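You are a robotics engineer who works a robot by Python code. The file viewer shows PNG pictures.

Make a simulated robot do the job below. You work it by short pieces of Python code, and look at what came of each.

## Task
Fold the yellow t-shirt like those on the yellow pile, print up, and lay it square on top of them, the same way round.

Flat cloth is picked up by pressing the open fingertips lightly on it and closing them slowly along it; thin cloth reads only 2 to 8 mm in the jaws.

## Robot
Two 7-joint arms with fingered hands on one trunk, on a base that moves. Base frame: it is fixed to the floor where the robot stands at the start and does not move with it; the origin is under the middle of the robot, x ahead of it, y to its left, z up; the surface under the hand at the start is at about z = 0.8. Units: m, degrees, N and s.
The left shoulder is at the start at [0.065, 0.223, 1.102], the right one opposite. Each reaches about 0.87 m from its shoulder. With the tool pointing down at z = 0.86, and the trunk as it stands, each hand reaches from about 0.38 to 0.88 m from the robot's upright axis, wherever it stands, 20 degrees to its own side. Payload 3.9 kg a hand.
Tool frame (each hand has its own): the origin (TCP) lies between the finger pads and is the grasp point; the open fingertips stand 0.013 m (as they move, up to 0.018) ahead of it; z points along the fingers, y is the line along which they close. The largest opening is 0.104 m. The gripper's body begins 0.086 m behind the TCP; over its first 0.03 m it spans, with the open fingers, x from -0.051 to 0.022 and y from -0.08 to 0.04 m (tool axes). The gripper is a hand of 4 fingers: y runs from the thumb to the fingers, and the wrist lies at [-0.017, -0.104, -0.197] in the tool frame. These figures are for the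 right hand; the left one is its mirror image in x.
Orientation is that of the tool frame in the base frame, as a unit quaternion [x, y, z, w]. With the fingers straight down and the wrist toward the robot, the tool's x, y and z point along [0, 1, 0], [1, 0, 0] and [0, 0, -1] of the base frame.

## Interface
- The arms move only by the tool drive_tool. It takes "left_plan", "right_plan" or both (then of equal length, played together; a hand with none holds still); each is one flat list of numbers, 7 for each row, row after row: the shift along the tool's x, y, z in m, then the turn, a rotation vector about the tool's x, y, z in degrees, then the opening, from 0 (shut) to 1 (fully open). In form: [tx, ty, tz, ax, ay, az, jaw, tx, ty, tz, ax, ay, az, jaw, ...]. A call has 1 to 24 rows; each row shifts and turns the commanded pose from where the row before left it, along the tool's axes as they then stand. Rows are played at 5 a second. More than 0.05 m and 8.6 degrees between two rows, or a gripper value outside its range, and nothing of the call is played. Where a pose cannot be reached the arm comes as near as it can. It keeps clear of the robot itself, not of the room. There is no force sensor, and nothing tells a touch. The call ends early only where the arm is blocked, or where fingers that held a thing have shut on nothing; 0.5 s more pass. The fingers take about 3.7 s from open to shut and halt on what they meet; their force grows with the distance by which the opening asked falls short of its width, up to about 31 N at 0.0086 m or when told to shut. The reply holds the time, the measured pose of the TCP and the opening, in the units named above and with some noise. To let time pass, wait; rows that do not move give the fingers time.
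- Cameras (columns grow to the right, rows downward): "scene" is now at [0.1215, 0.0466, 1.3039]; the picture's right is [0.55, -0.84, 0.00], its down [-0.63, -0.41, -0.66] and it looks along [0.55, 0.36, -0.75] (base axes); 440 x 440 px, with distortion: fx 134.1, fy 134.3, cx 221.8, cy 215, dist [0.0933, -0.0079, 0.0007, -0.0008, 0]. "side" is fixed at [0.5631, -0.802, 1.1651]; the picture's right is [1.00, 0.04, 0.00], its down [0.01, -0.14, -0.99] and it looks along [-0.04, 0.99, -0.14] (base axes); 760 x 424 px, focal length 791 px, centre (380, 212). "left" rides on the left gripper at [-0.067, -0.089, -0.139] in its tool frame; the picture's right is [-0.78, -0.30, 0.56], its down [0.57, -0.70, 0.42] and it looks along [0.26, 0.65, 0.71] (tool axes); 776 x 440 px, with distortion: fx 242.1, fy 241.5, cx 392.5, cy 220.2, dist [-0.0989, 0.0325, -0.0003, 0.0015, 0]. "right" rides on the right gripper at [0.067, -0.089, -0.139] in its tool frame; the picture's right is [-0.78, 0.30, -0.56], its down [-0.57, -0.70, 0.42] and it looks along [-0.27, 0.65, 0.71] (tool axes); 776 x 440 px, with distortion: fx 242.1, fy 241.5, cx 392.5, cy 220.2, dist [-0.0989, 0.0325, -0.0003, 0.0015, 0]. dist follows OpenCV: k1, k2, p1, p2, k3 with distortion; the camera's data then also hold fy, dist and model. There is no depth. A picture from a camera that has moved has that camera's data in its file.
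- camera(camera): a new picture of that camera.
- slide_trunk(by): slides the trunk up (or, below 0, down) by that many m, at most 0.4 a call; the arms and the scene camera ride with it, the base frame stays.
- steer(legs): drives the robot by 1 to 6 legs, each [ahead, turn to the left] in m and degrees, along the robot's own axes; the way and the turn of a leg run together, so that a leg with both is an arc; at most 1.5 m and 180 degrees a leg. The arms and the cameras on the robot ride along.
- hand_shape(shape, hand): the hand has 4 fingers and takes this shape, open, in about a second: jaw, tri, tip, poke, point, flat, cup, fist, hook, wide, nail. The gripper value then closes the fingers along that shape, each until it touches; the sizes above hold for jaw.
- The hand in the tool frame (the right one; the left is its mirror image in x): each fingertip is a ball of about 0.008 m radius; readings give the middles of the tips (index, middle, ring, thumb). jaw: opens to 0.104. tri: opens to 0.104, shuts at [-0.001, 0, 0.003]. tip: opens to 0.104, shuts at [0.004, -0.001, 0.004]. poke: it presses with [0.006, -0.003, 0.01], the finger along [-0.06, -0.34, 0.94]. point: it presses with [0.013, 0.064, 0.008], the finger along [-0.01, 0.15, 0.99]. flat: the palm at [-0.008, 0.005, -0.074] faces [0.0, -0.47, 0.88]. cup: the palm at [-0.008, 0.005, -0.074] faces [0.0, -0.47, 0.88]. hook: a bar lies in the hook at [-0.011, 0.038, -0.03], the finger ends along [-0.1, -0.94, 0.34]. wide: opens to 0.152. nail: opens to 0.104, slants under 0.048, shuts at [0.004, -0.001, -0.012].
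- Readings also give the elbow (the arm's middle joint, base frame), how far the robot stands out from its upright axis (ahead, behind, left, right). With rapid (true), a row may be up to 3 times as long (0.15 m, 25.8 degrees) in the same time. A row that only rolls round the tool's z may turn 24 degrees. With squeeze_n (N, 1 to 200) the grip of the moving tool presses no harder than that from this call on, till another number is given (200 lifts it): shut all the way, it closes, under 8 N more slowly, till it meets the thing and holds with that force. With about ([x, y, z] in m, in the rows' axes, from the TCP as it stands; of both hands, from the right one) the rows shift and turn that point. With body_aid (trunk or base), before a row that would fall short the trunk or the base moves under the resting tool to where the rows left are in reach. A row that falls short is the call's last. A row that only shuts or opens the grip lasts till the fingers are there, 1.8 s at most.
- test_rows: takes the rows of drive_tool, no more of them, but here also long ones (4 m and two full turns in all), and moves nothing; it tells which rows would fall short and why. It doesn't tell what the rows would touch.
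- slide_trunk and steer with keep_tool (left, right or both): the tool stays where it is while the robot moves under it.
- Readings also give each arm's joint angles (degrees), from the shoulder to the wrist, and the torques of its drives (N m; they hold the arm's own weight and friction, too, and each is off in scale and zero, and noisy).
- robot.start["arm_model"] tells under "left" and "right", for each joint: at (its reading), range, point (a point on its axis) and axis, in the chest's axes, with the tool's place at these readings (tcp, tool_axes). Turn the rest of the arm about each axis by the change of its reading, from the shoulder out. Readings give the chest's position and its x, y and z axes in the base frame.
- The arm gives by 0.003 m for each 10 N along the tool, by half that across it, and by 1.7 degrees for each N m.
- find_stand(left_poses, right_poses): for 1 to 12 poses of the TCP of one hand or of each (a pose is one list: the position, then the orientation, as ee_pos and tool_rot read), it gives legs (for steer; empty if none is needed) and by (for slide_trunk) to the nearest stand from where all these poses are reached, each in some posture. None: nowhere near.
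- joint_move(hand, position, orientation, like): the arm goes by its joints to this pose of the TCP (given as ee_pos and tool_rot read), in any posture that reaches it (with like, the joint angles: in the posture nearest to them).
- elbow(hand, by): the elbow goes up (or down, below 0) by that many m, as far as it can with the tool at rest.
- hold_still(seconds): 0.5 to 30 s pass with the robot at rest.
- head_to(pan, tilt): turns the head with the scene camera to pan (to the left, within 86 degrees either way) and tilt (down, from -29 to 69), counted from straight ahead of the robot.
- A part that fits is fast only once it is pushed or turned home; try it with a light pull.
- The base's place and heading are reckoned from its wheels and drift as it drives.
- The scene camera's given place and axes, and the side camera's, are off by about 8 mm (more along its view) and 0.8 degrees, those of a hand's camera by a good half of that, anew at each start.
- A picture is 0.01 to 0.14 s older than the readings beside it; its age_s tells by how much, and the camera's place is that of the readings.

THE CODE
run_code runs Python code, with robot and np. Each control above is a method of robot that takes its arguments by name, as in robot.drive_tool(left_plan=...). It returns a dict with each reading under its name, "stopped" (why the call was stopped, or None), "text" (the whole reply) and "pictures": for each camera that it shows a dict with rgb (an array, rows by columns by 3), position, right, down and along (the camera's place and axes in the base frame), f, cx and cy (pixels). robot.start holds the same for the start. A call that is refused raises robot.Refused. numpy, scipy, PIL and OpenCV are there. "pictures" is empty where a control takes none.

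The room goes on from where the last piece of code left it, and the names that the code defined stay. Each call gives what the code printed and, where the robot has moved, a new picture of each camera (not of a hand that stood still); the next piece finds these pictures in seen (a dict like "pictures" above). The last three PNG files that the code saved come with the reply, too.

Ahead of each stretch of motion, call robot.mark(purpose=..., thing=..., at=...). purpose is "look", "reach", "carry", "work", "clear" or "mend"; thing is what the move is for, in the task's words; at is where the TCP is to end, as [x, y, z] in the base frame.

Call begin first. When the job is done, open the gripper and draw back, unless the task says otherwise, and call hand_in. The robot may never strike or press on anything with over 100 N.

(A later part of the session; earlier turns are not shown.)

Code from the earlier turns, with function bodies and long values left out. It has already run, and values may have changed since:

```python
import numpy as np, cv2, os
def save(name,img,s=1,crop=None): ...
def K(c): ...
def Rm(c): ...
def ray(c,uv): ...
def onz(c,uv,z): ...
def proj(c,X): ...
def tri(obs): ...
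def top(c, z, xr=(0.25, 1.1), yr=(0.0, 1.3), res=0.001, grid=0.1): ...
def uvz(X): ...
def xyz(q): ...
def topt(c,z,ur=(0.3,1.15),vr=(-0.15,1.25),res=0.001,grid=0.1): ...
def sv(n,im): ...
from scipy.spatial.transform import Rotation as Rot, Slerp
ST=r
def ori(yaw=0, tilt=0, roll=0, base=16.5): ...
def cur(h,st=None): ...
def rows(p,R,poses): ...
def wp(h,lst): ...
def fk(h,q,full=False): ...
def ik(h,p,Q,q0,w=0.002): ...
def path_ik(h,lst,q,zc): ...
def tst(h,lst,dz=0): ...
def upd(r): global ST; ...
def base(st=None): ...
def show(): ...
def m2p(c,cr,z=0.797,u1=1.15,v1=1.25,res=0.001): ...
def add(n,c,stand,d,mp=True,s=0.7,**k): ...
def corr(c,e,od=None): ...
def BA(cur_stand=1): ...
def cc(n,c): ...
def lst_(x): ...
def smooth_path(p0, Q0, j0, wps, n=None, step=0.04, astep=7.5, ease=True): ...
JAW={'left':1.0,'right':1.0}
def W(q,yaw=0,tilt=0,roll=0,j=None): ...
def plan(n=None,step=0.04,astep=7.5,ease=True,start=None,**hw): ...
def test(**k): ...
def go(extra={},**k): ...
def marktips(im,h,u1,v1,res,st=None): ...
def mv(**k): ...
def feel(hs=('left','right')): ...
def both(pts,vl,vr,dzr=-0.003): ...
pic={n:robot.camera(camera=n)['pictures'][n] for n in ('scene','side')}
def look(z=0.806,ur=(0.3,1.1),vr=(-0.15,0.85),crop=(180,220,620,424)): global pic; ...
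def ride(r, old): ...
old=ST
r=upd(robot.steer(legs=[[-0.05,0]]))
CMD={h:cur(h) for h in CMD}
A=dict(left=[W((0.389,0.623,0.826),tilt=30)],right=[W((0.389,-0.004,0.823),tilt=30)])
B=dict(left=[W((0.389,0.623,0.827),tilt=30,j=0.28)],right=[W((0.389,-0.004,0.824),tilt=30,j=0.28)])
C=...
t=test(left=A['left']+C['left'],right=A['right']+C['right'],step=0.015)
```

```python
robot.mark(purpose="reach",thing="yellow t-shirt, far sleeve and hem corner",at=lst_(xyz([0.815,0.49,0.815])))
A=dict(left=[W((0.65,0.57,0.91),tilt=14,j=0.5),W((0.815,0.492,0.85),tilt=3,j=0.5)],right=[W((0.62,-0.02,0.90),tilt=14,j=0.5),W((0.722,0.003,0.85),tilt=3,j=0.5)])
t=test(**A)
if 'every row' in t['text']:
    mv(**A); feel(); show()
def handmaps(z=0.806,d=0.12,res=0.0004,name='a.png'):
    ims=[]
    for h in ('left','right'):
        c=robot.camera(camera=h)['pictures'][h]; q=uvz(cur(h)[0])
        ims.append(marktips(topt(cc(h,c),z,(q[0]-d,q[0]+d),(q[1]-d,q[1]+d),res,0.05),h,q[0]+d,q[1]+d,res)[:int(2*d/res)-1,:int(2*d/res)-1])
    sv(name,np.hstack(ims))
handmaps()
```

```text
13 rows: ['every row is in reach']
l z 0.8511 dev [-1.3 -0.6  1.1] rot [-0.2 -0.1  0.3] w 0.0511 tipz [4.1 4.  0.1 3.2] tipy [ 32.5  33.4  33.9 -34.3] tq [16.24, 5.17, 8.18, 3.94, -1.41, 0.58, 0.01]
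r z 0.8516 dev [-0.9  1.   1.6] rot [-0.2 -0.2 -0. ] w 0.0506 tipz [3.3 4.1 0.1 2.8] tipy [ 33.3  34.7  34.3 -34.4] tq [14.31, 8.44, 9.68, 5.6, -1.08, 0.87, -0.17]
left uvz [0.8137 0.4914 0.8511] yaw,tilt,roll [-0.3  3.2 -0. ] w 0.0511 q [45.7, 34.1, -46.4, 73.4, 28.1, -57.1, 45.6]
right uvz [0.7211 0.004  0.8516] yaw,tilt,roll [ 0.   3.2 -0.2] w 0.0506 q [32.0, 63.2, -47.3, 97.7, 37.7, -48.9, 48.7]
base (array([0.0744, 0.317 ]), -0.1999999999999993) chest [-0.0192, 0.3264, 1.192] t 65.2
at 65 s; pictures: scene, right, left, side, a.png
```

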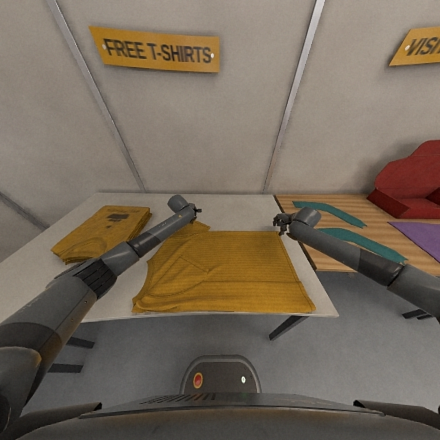

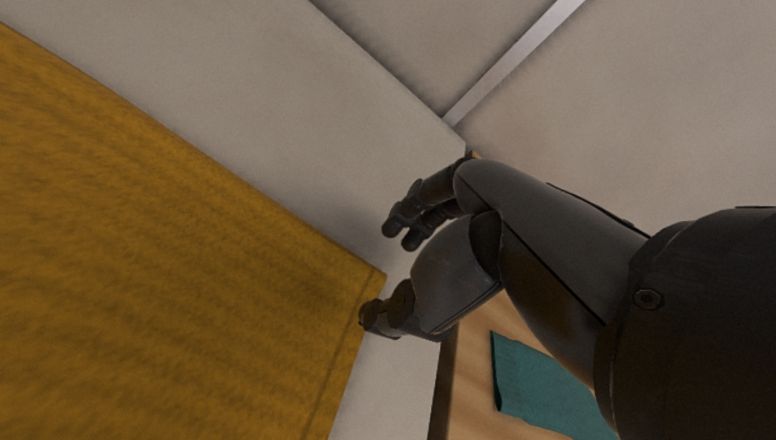

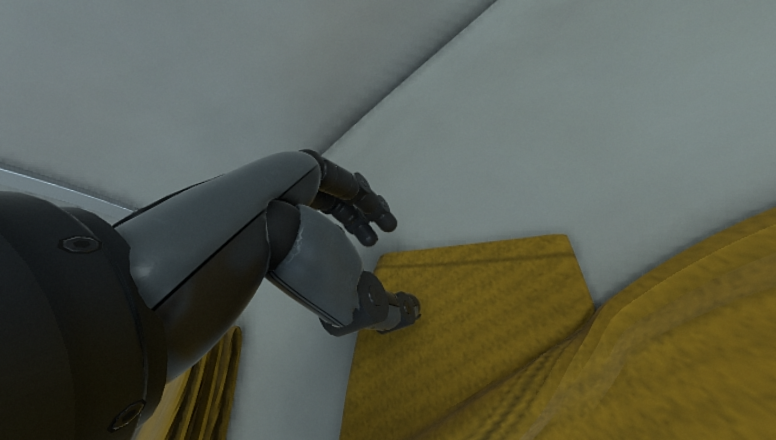

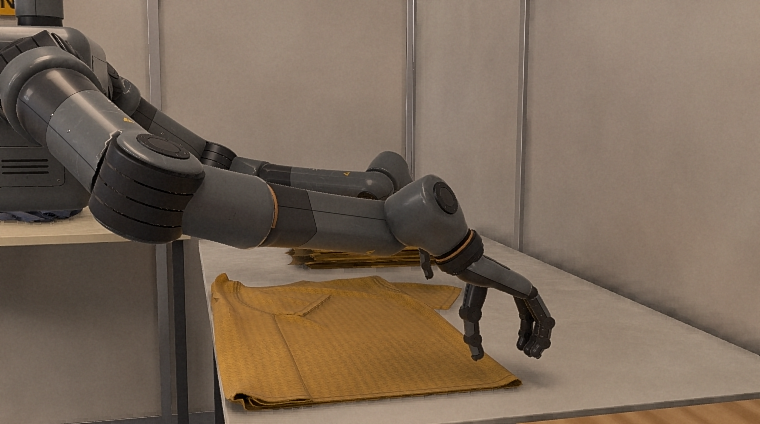

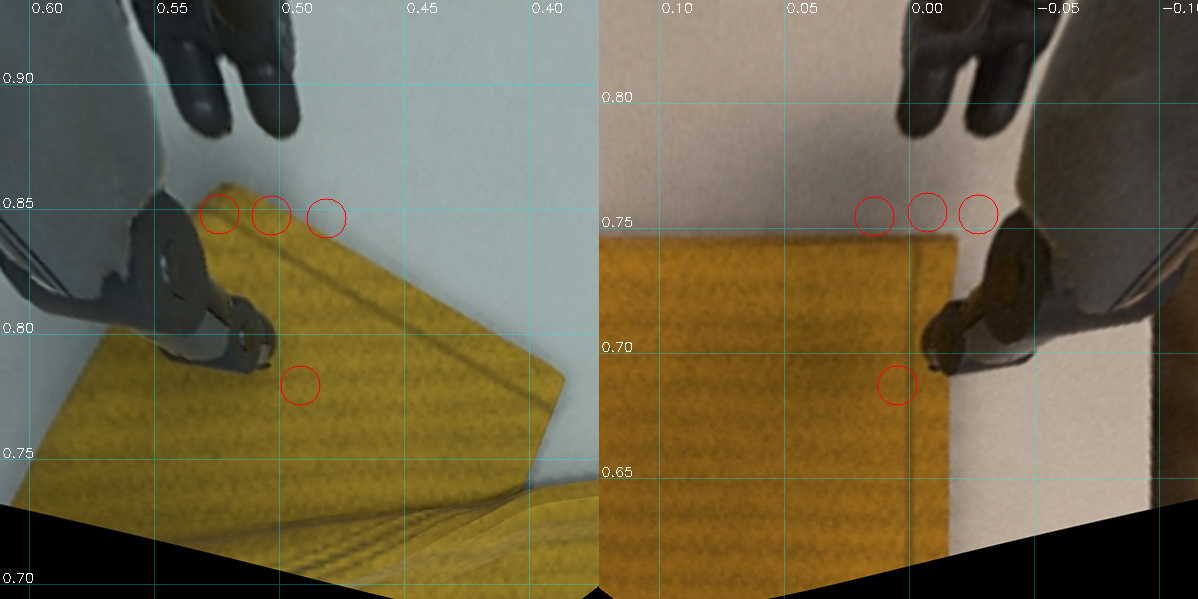

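```python
A=dict(left=[W((0.797,0.4845,0.826),yaw=-30,tilt=3),W((0.797,0.4845,0.817),yaw=-30,tilt=3)],right=[W((0.724,0.003,0.824),tilt=0),W((0.724,0.003,0.814),tilt=0)])
t=test(**A,step=0.01)
if 'every row' in t['text']:
    mv(**A,step=0.01); feel()
    mv(left=[W((0.797,0.4845,0.8135),yaw=-30,tilt=3)],right=[W((0.724,0.003,0.810))],n=1); feel()
handmaps()
```

```text
7 rows: ['every row is in reach']
l z 0.8184 dev [-1.3 -0.6  1.4] rot [-0.2 -0.   0.1] w 0.0511 tipz [4.1 4.  0.1 3.2] tipy [ 32.5  33.4  33.9 -34.3] tq [16.45, 4.57, 7.67, 2.65, -0.91, 0.53, -0.06]
r z 0.8153 dev [-1.3  0.9  1.3] rot [-0.2 -0.  -0.1] w 0.0506 tipz [3.3 4.1 0.1 2.8] tipy [ 33.3  34.7  34.3 -34.4] tq [14.0, 9.59, 9.53, 6.27, -0.98, 0.87, -0.11]
l z 0.8184 dev [-1.4 -1.5  4.9] rot [-0.1  0.   0.2] w 0.0522 tipz [4.1 4.  0.1 3.2] tipy [ 32.5  33.4  33.9 -34.3] tq [13.7, 5.09, 6.4, 2.37, -0.63, 0.06, -0.14]
r z 0.8142 dev [-1.4  0.8  4.2] rot [-0.2 -0.  -0.1] w 0.0508 tipz [3.3 4.1 0.1 2.8] tipy [ 33.3  34.7  34.3 -34.4] tq [12.75, 7.99, 7.88, 5.12, -0.54, 0.54, -0.22]
at 68 s; pictures: scene, right, left, side, a.png
```

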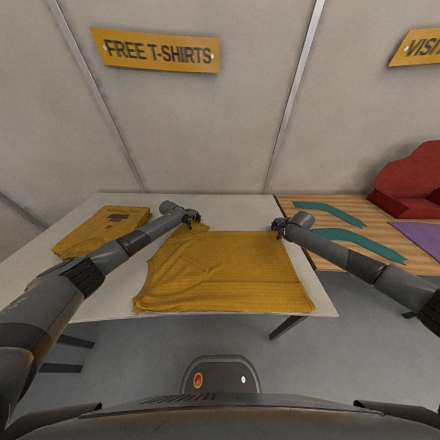

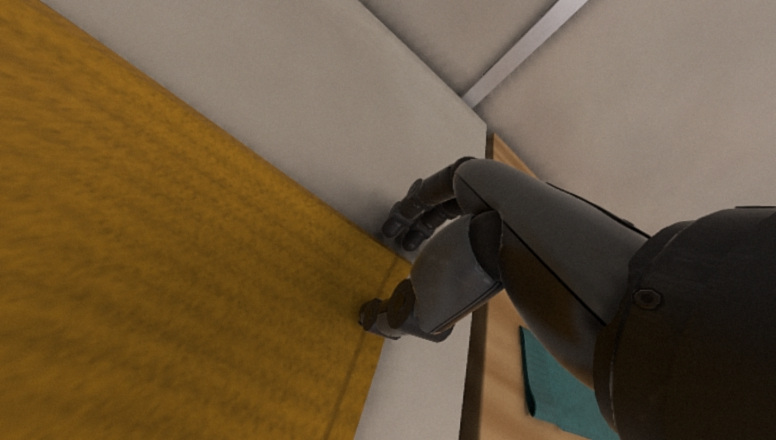

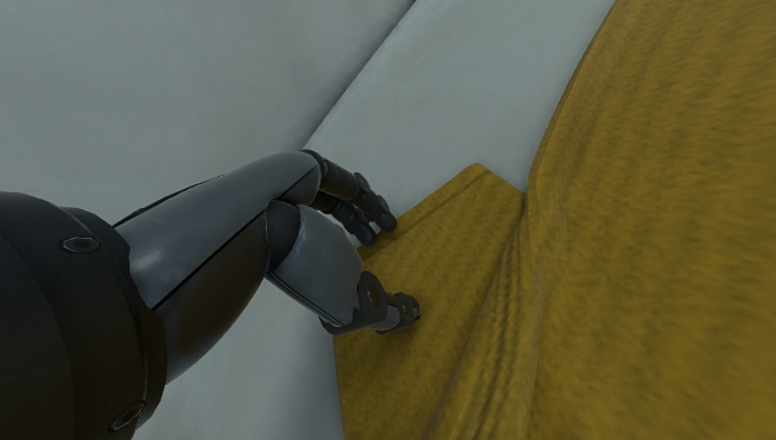

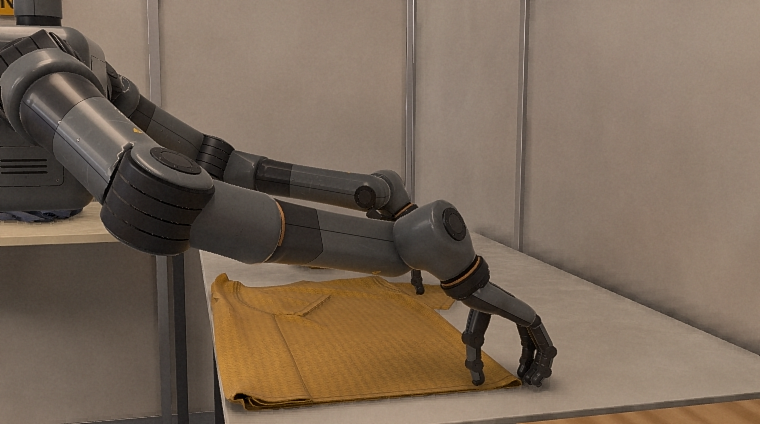

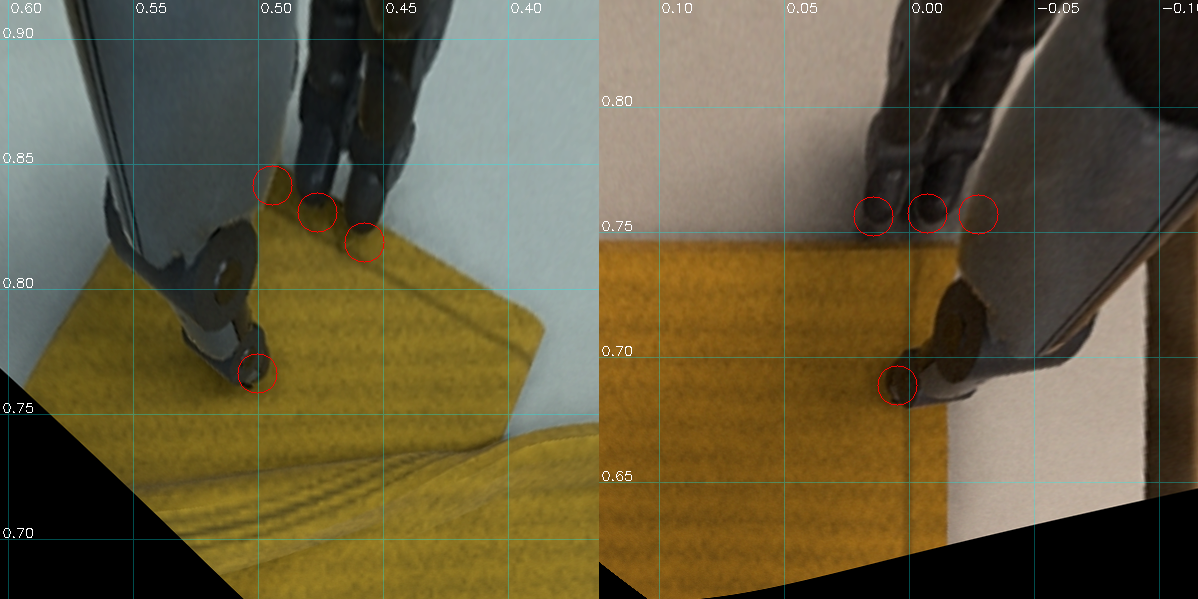

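```python
mv(left=[W((0.797,0.4845,0.8135),yaw=-30,tilt=3,j=0)],right=[W((0.724,0.003,0.8095),j=0)],n=14,ease=False); feel()
c=robot.camera(camera='side')['pictures']['side']; save('a.png',c['rgb'],6,(380,250,580,400))
robot.mark(purpose="work",thing="yellow t-shirt, fold the second side in",at=lst_(xyz([0.46,0.485,0.84])))
mv(left=[W((0.80,0.4845,0.865),yaw=-27,tilt=5)],right=[W((0.718,0.003,0.845),tilt=3)],n=5); feel()
c=robot.camera(camera='side')['pictures']['side']; save('b.png',c['rgb'],6,(380,250,580,400))
```

```text
STOPPED stopped in row 2 (left hand): the held thing left the tool; the commanded pose is now the measured one
l z 0.8185 dev [-0.4 -1.5  5. ] rot [-0.   0.1  0.2] w 0.0488 tipz [4.1 3.5 0.3 2.9] tipy [ 28.5  30.6  29.8 -37. ] tq [14.75, 5.05, 7.34, 3.15, -0.73, 0.49, -0.08]
r z 0.8142 dev [-1.2  0.8  4.7] rot [-0.2 -0.  -0.1] w 0.0449 tipz [3.9 4.5 0.9 2.6] tipy [ 30.3  30.3  30.  -31.2] tq [13.1, 9.08, 9.06, 5.92, -0.84, 0.72, -0.11]
l z 0.8684 dev [-1.1 -0.7  3.4] rot [-0.   0.1  0.3] w 0.0439 tipz [4.1 3.5 0.3 3. ] tipy [ 28.5  30.6  29.8 -30.8] tq [16.95, 5.36, 8.87, 3.75, -0.93, 0.69, -0.08]
r z 0.8494 dev [-1.1  0.8  4.4] rot [ 0.2 -0.1 -0. ] w 0.0076 tipz [3.8 3.9 0.7 2.7] tipy [  9.9  10.5   6.6 -13.6] tq [14.05, 9.89, 9.71, 5.53, -0.94, 0.89, -0.19]
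at 72 s; pictures: scene, right, left, side, a.png, b.png
```

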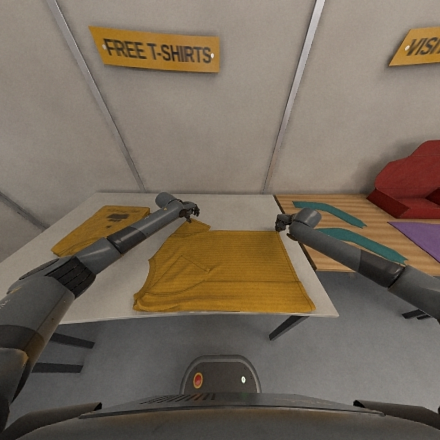

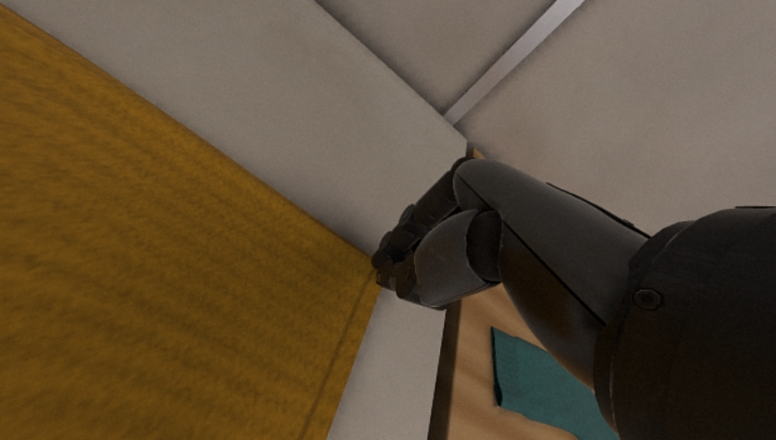

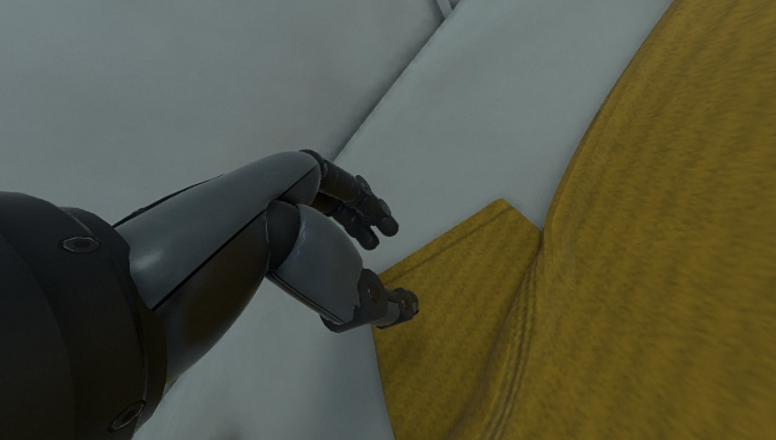

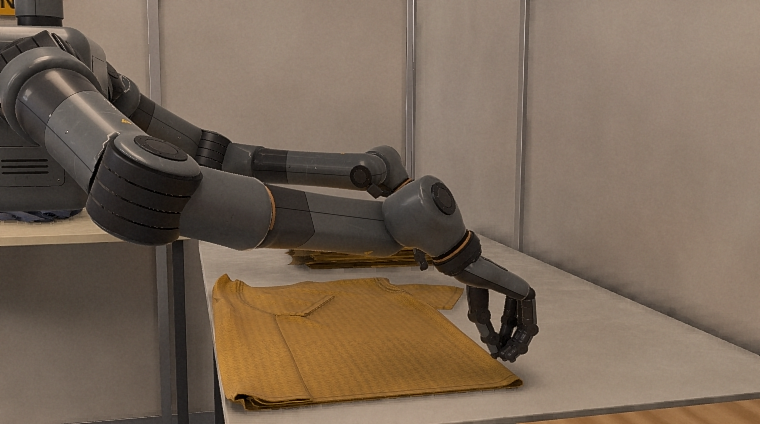

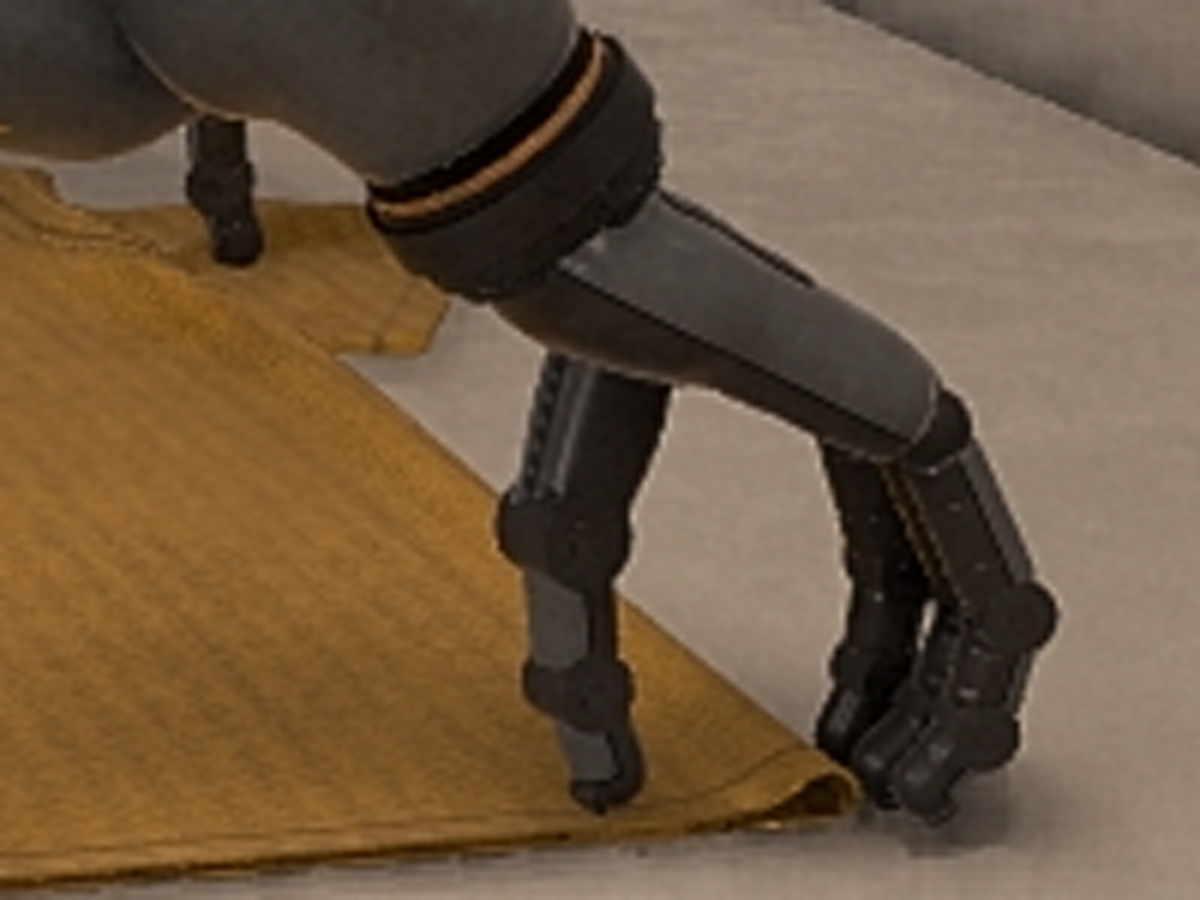

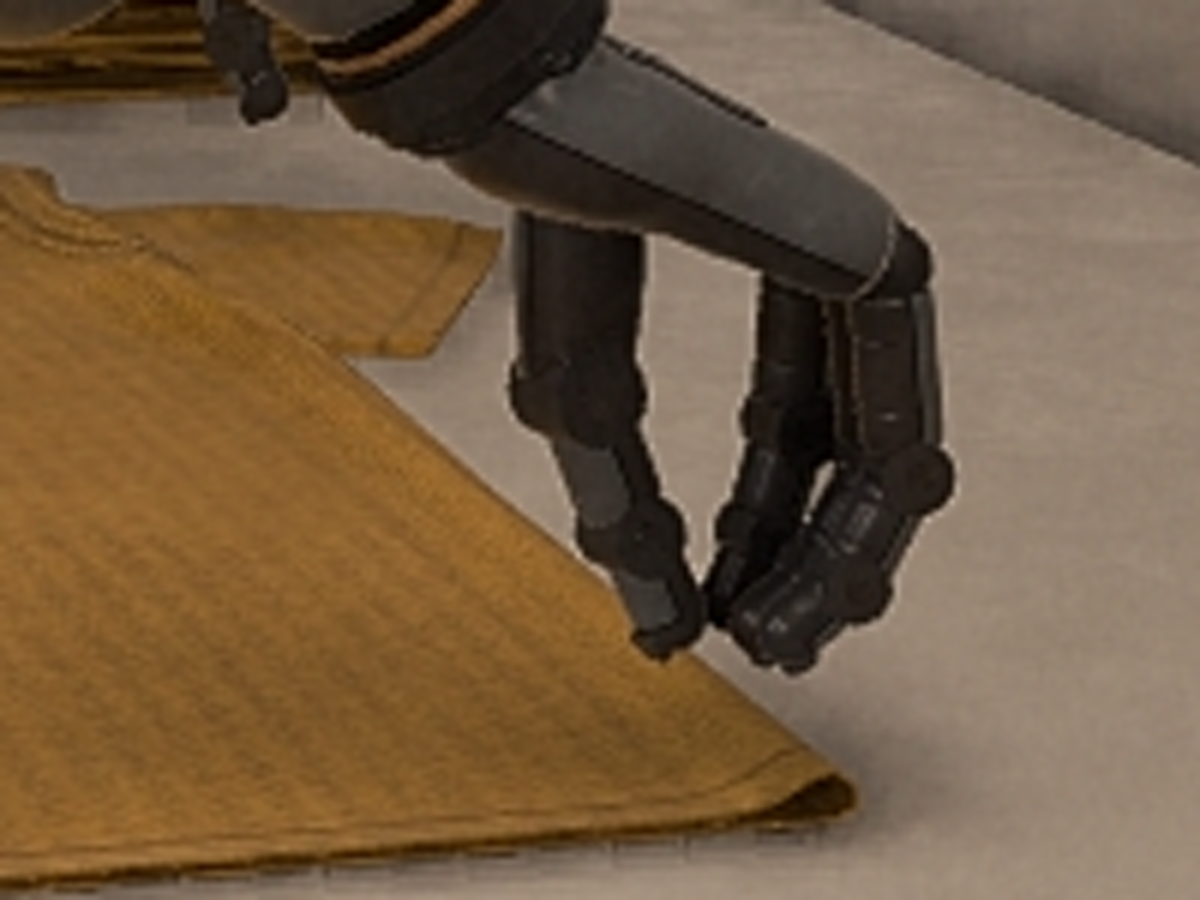

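```python
class Halt(Exception): pass
def mv(soft=False,**k):
    hw={h:k[h] for h in ('left','right') if h in k}
    r=go(start=CMD,**k)
    if r.get('stopped') or 'fell short' in r['text'] or 'falls short' in r['text']:
        for h in CMD: CMD[h]=cur(h); JAW[h]=min(1,ST[h+'_gripper_width']/0.104)
        feel()
        if not soft: raise Halt(r.get('stopped') or r['text'])
        return r
    for h,w in hw.items(): CMD[h]=(np.array(w[-1][0]),w[-1][1])
    return r
CMD={h:cur(h) for h in CMD}
robot.mark(purpose="mend",thing="yellow t-shirt, far sleeve and hem corner",at=lst_(xyz([0.797,0.4845,0.816])))
JAW={'left':0.53,'right':0.5}
mv(left=[W((0.797,0.4845,0.83),yaw=-30,tilt=1,j=0.53)],right=[W((0.723,0.003,0.83),tilt=0,j=0.5)],n=8); feel()
```

```text
l z 0.8303 dev [ 0.3 -0.7  0.3] rot [-0.2 -0.2 -0.2] w 0.0538 tipz [3.9 3.9 0.2 3.5] tipy [ 35.   34.4  35.3 -36.2] tq [16.62, 4.99, 8.26, 3.04, -1.04, 0.8, -0.1]
r z 0.8288 dev [-0.2  0.3 -1.2] rot [-0.3 -0.  -0.1] w 0.0517 tipz [3.5 4.6 0.9 3.3] tipy [ 32.7  33.3  33.7 -35.5] tq [14.34, 9.11, 9.92, 6.14, -1.01, 0.94, -0.11]
at 75 s; pictures: scene, right, left, side
```

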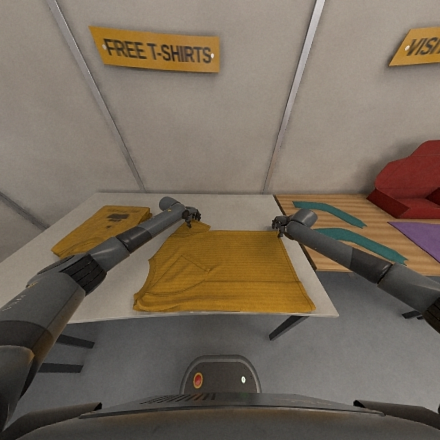

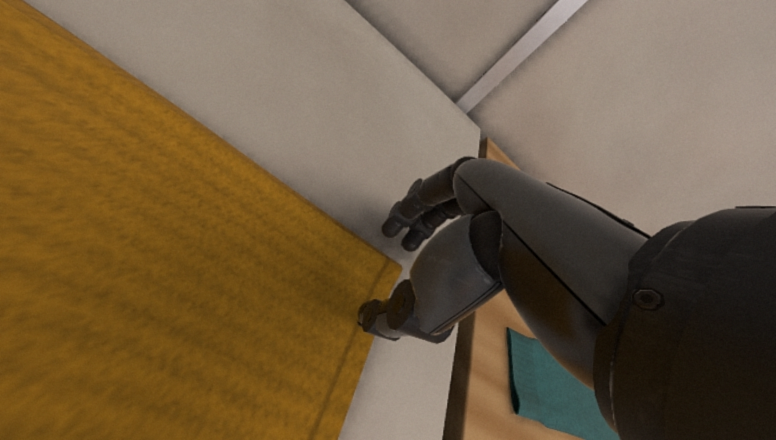

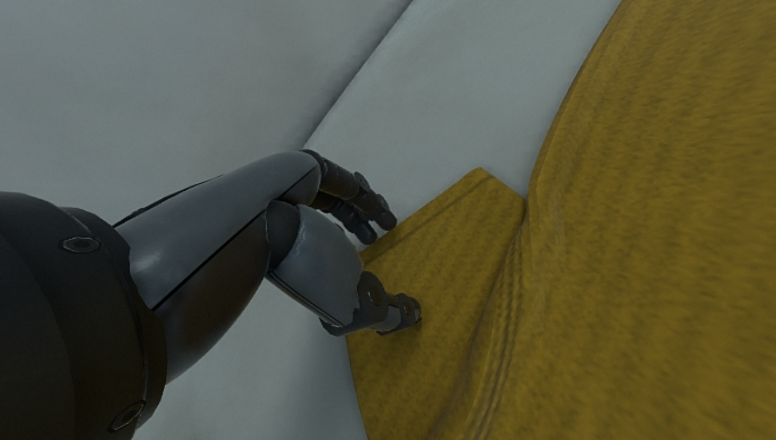

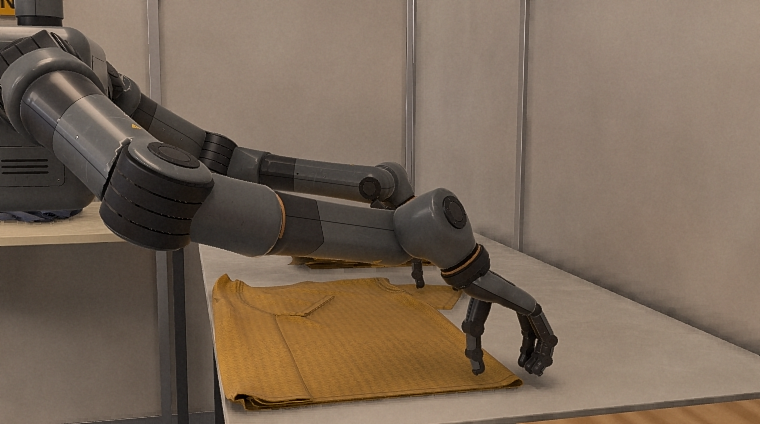

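```python
mv(left=[W((0.795,0.4855,0.8148),yaw=-30,tilt=1)],right=[W((0.723,0.003,0.8130))],n=4); feel()
r=mv(left=[W((0.795,0.4855,0.8142),yaw=-30,tilt=1,j=0)],right=[W((0.723,0.003,0.8122),j=0)],n=13,ease=False,soft=True); feel()
c=robot.camera(camera='side')['pictures']['side']; save('a.png',c['rgb'],6,(380,250,580,400))
```

```text
l z 0.8170 dev [ 0.4 -0.2  2.2] rot [-0.1 -0.1 -0.2] w 0.0538 tipz [3.9 3.9 0.2 3.5] tipy [ 35.   34.4  35.3 -36.2] tq [15.69, 4.67, 6.75, 2.45, -0.75, 0.33, -0.15]
r z 0.8142 dev [-0.5  0.3  1.2] rot [-0.3 -0.  -0.1] w 0.0513 tipz [3.5 4.6 0.9 2.8] tipy [ 32.7  33.3  33.7 -34. ] tq [13.23, 9.21, 8.4, 5.46, -0.58, 0.56, -0.23]
l z 0.8159 dev [ 0.2 -0.3  1.7] rot [-0.2 -0.2 -0.2] w 0.0071 tipz [ 3.2  3.2  0.6 -0.5] tipy [12.8 12.4  8.  -2.8] tq [16.16, 5.58, 7.45, 3.18, -0.87, 0.53, -0.02]
r z 0.8123 dev [-0.3  0.4  0.1] rot [-0.4  0.  -0.1] w 0.0087 tipz [3.7 2.5 0.1 0.1] tipy [13.5 14.3  7.3 -3.1] tq [12.98, 9.27, 8.78, 5.6, -0.73, 0.69, -0.17]
at 82 s; pictures: scene, right, left, side, a.png
```

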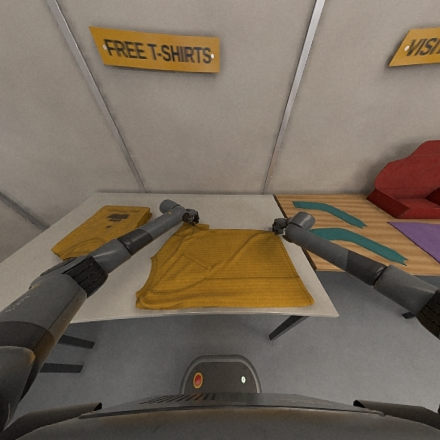

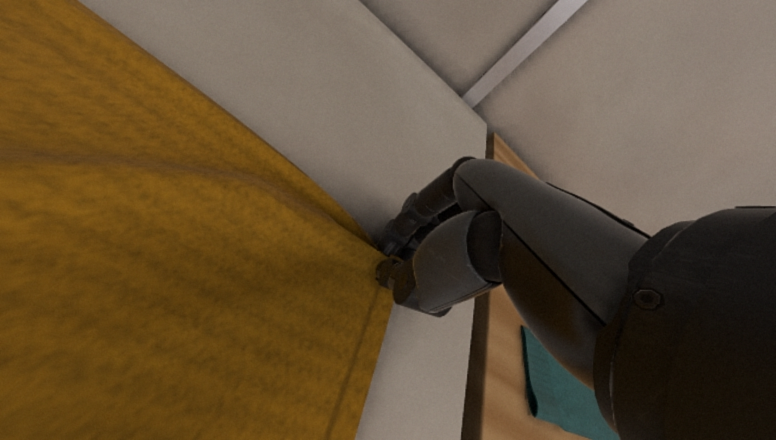

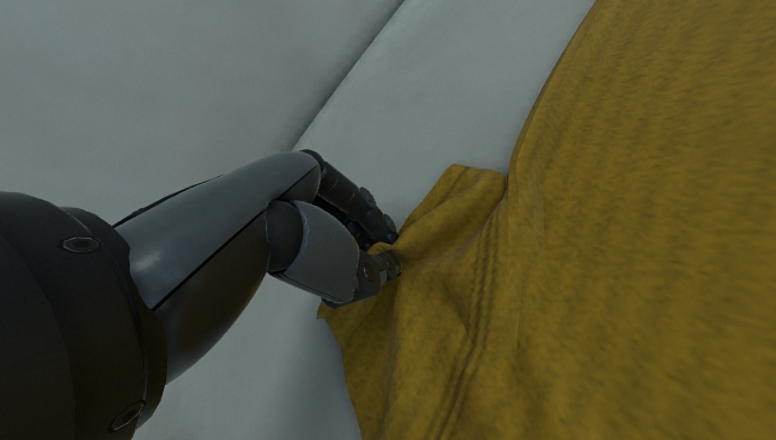

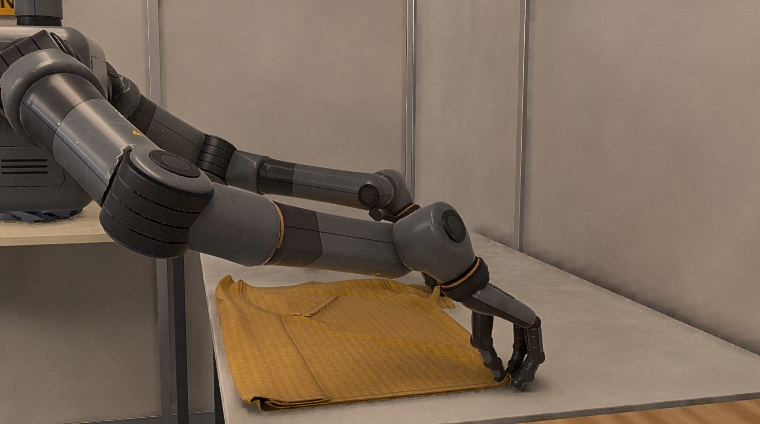

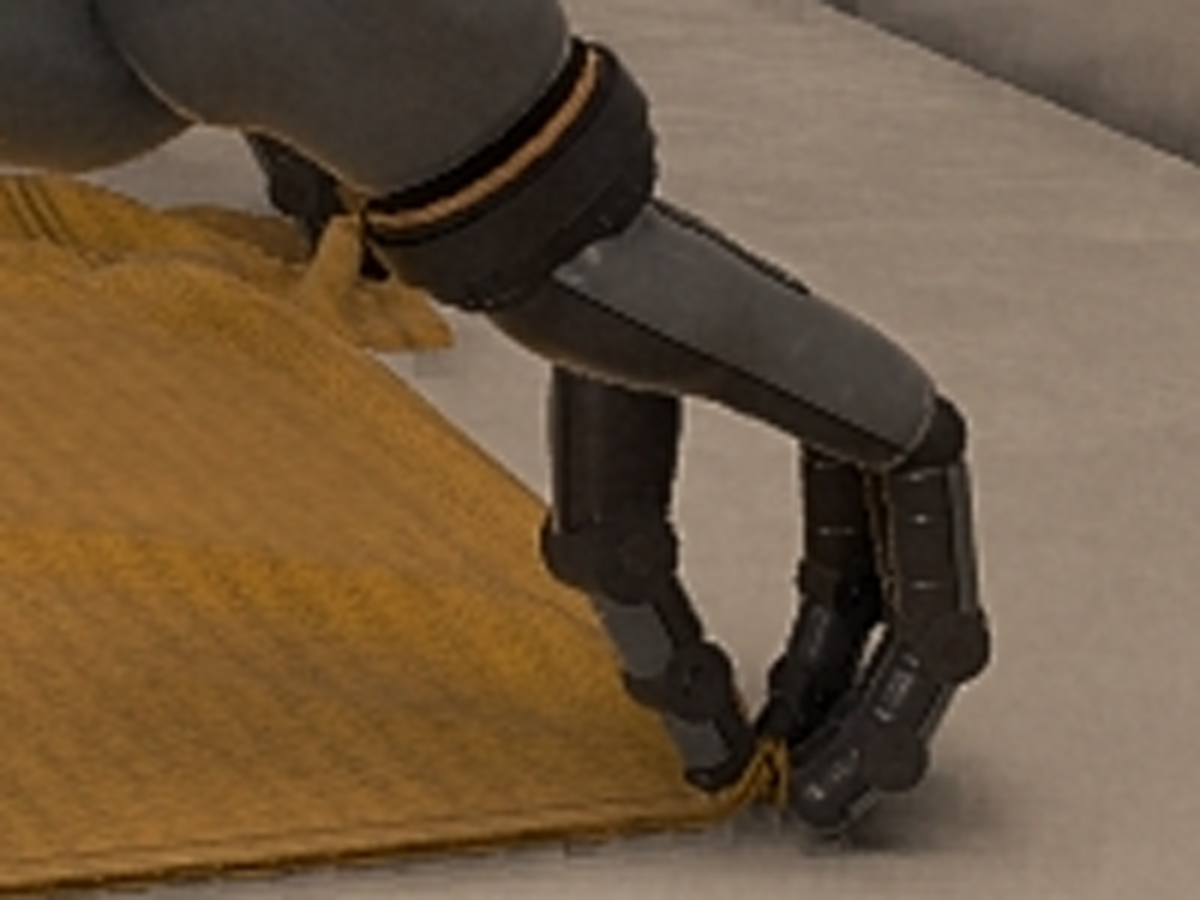

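```python
look(ur=(0.3,0.95),vr=(-0.1,0.8))
print(uvz(onz(cc('side',pic['side']),(262,409),0.802)),uvz(onz(cc('side',pic['side']),(245,403),0.81)))
```

```text
[ 0.4018 -0.0129  0.802 ] [ 0.3817 -0.009   0.81  ]
at 82 s; pictures: a.png, b.png
```

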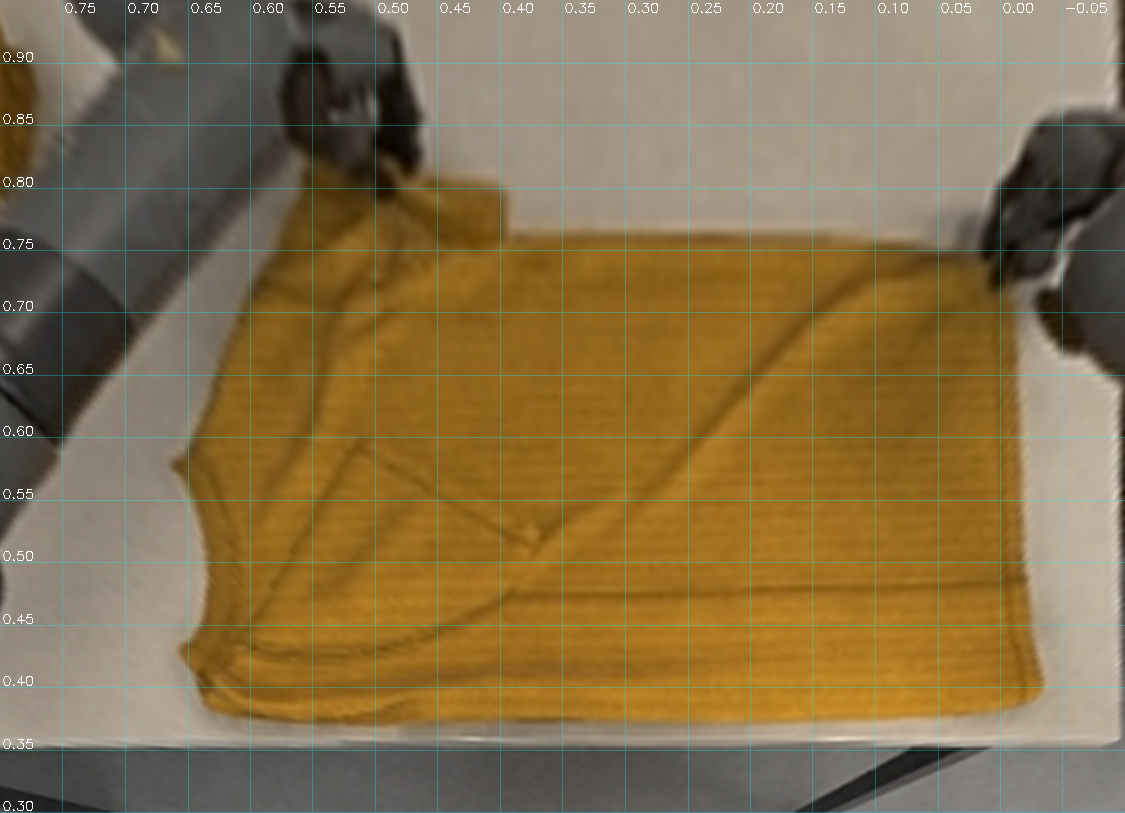

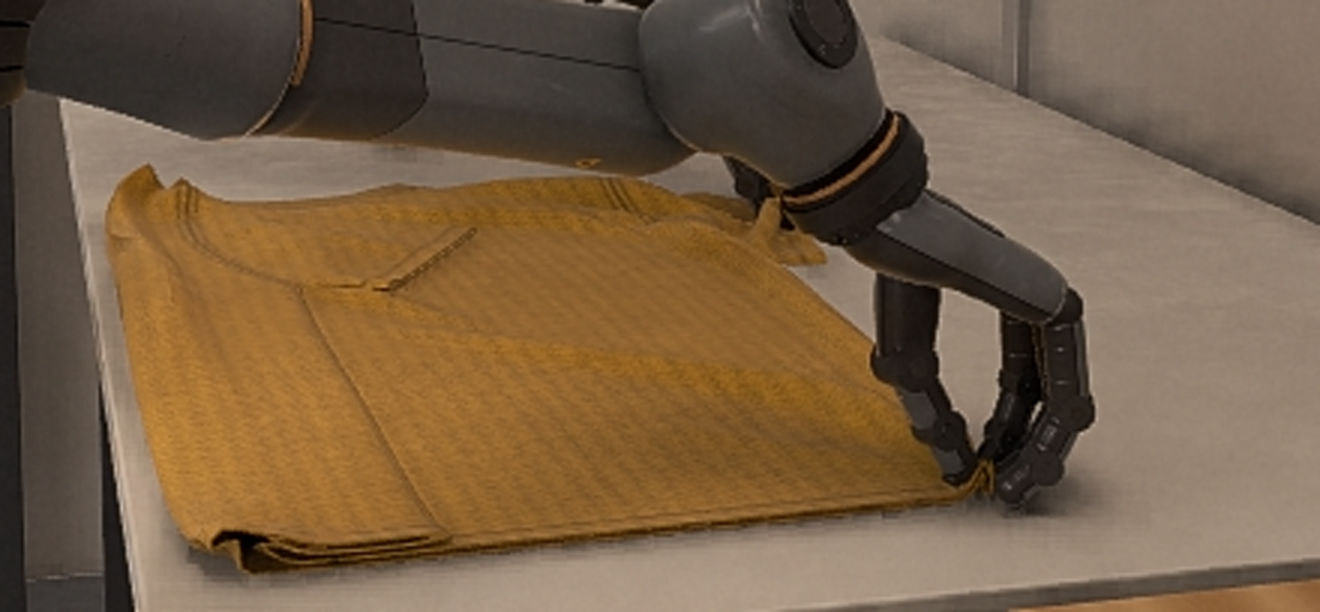

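```python
robot.mark(purpose="work",thing="yellow t-shirt, fold the second side in",at=lst_(xyz([0.492,0.485,0.835])))
def fold2(ye,te):
    Lw=[];Rw=[]
    for s in np.linspace(0,1,13)[1:]:
        a=np.pi*s
        Lw.append(W((0.6435+0.1515*np.cos(a),0.4855+0.004*np.sin(a),0.816+0.024*s+0.125*np.sin(a)),yaw=-30+(30+ye)*s,tilt=1+(te-1)*s))
        Rw.append(W((0.648+0.075*np.cos(a),0.003-0.004*np.sin(a),0.813+0.017*s+0.062*np.sin(a)),tilt=te*s))
    return Lw,Rw
def sync(Lw,Rw,sub=2):
    # same number of rows between matching waypoints
    out={}
    for h,w in (('left',Lw),('right',Rw)):
        if w is None: continue
        p,Q=CMD[h]; j=JAW[h]; ps=[]
        for k,(q,B,jj) in enumerate(w):
            jj=j if jj is None else jj; sl=Slerp([0,1],Rot.concatenate([Q,B])); m=sub[k] if hasattr(sub,'__len__') else sub
            for i in range(1,m+1): ps.append((p+(q-p)*i/m,sl(i/m),j+(jj-j)*i/m))
            p,Q,j=q,B,jj
        out[h]=ps
    return out
def tsync(o):
    n=len(next(iter(o.values()))); k=int(np.ceil(n/24))
    t=robot.test_rows(**{h+'_plan':rows(*CMD[h],ps[::-1][::k][::-1]) for h,ps in o.items()}); print(n,[l for l in t['text'].split('\n') if 'fingertips' not in l]); return 'every row' in t['text']
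def gsync(o,**extra):
    pl={h:rows(*CMD[h],ps) for h,ps in o.items()}; n=len(next(iter(o.values())))
    for i in range(0,n,24):
        r=upd(robot.drive_tool(**{h+'_plan':v[7*i:7*(i+24)] for h,v in pl.items()},**extra))
        if r.get('stopped') or 'short' in r['text']:
            for h in CMD: CMD[h]=cur(h)
            print(r['text']); raise Halt()
    for h,ps in o.items(): CMD[h]=ps[-1][:2]; JAW[h]=ps[-1][2]
    return r
for ye,te in ((20,22),(10,22),(0,22)):
    o=sync(*fold2(ye,te))
    if tsync(o):
        gsync(o); feel(); show(); look(z=0.81,ur=(0.3,0.95),vr=(-0.1,0.8)); break
```

```text
24 ['every row is in reach']
l z 0.8411 dev [ 0.3 -0.6  1.1] rot [ 0.2  0.  -0.1] w 0.0057 tipz [ 4.5  3.2  1.2 -0.4] tipy [12.7 12.4  6.1 -3.1] tq [4.01, 1.79, 3.55, 7.17, -1.52, -0.11, -0.02]
r z 0.8281 dev [-0.2 -0.3 -1.9] rot [-0.1 -0.1 -0. ] w 0.0064 tipz [ 4.1  4.4 -0.1  0.1] tipy [12.  13.8  6.9 -3.1] tq [5.63, 7.69, 7.44, 7.95, -0.65, 0.61, -0.14]
left uvz [0.4923 0.4849 0.8411] yaw,tilt,roll [20.1 21.8 -0. ] w 0.0057 q [-1.5, 48.7, -59.2, 130.9, -37.5, -85.9, 91.9]
right uvz [0.5728 0.0027 0.8281] yaw,tilt,roll [ 0.  22.1 -0.1] w 0.0064 q [-17.0, 63.6, -25.0, 119.1, -18.0, -32.4, 78.0]
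base (array([0.0744, 0.317 ]), -0.1999999999999993) chest [-0.0192, 0.3261, 1.1923] t 87.7
at 88 s; pictures: scene, right, left, side, a.png, b.png
```

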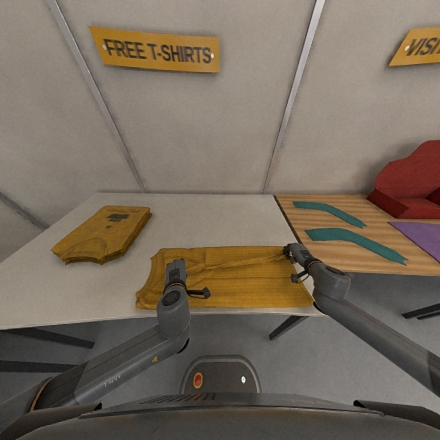

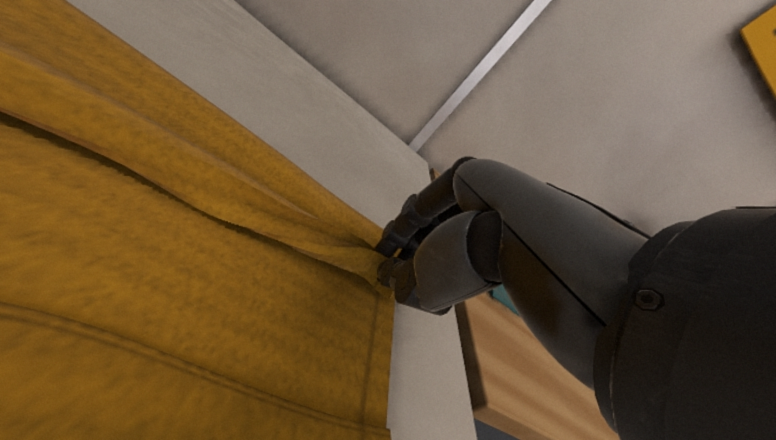

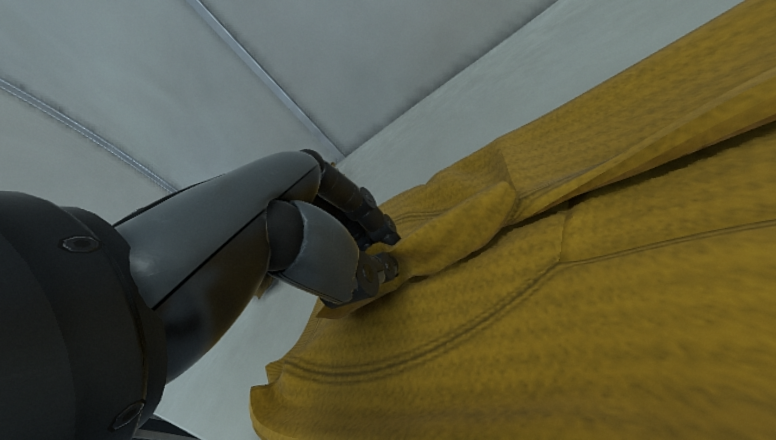

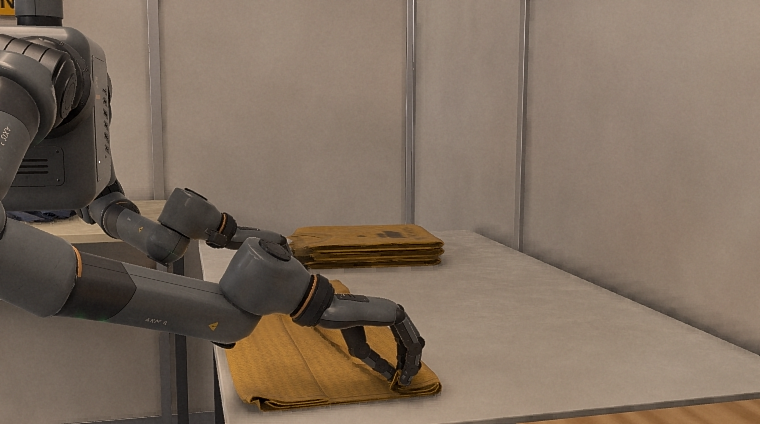

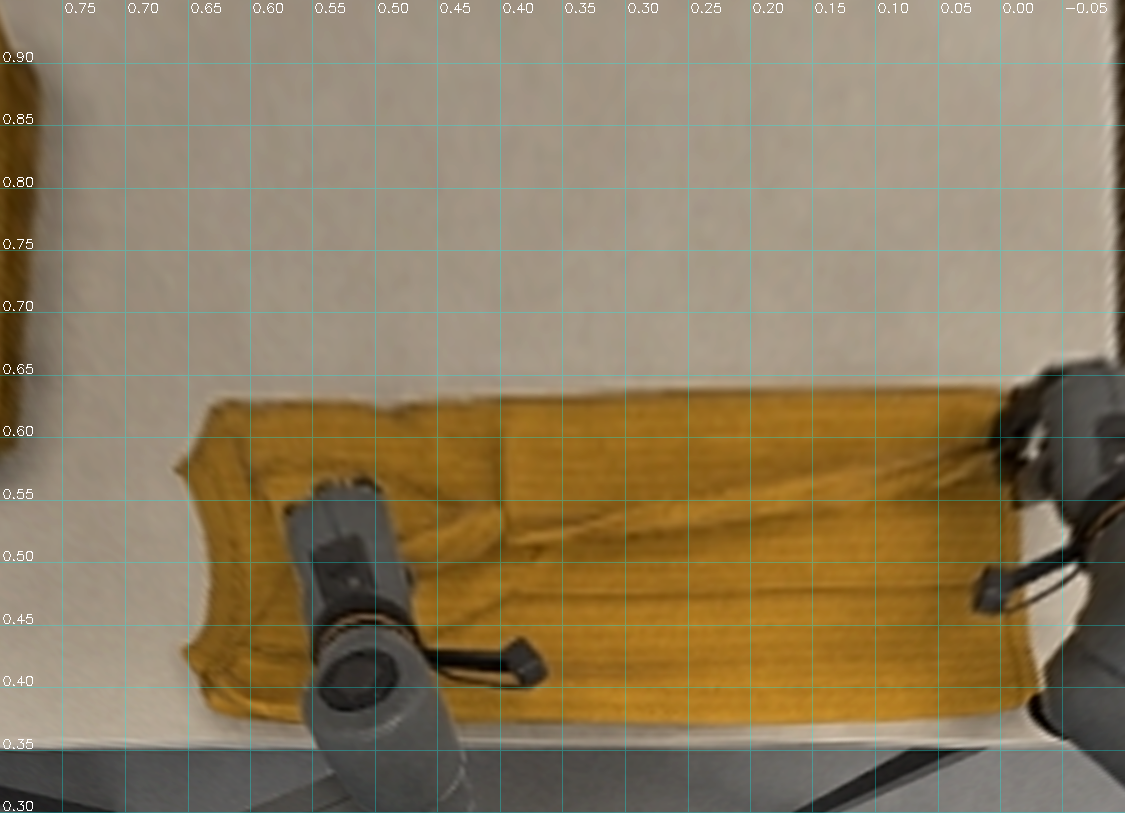

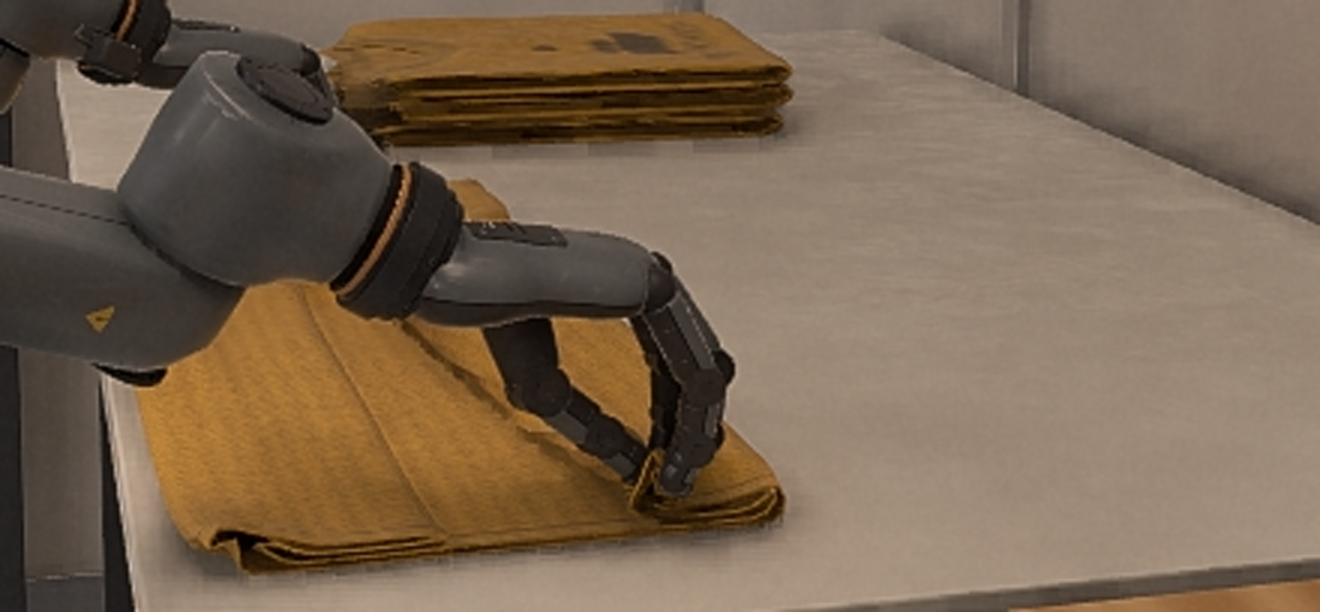

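```python
Lw=[W((0.51,0.4855,0.875),yaw=15,tilt=22),W((0.545,0.4855,0.885),yaw=12,tilt=22),W((0.535,0.4855,0.86),yaw=15,tilt=22),W((0.522,0.4855,0.842),yaw=18,tilt=22)]
Rw=[W((0.585,0.002,0.848),tilt=22),W((0.608,0.002,0.853),tilt=22),W((0.602,0.002,0.842),tilt=22),W((0.595,0.002,0.832),tilt=22)]
o=sync(Lw,Rw,sub=[3,3,2,2])
if tsync(o):
    gsync(o); feel(); look(z=0.81,ur=(0.3,0.95),vr=(-0.1,0.8))
```

```text
10 ['every row is in reach']
l z 0.8431 dev [-0.1 -0.6  1.1] rot [-0.  -0.   0.1] w 0.0057 tipz [ 4.5  3.2  1.2 -0.1] tipy [12.7 12.4  6.1 -2.3] tq [4.98, 2.68, 4.54, 6.51, -1.45, 0.04, -0.07]
r z 0.8308 dev [ 0.1 -0.  -1.2] rot [-0.5  0.1  0. ] w 0.0051 tipz [ 4.1  4.4 -0.2  0. ] tipy [12.  13.8  5.9 -3.2] tq [5.78, 9.0, 8.44, 8.58, -0.76, 0.53, -0.13]
at 93 s; pictures: scene, right, left, side, a.png, b.png
```

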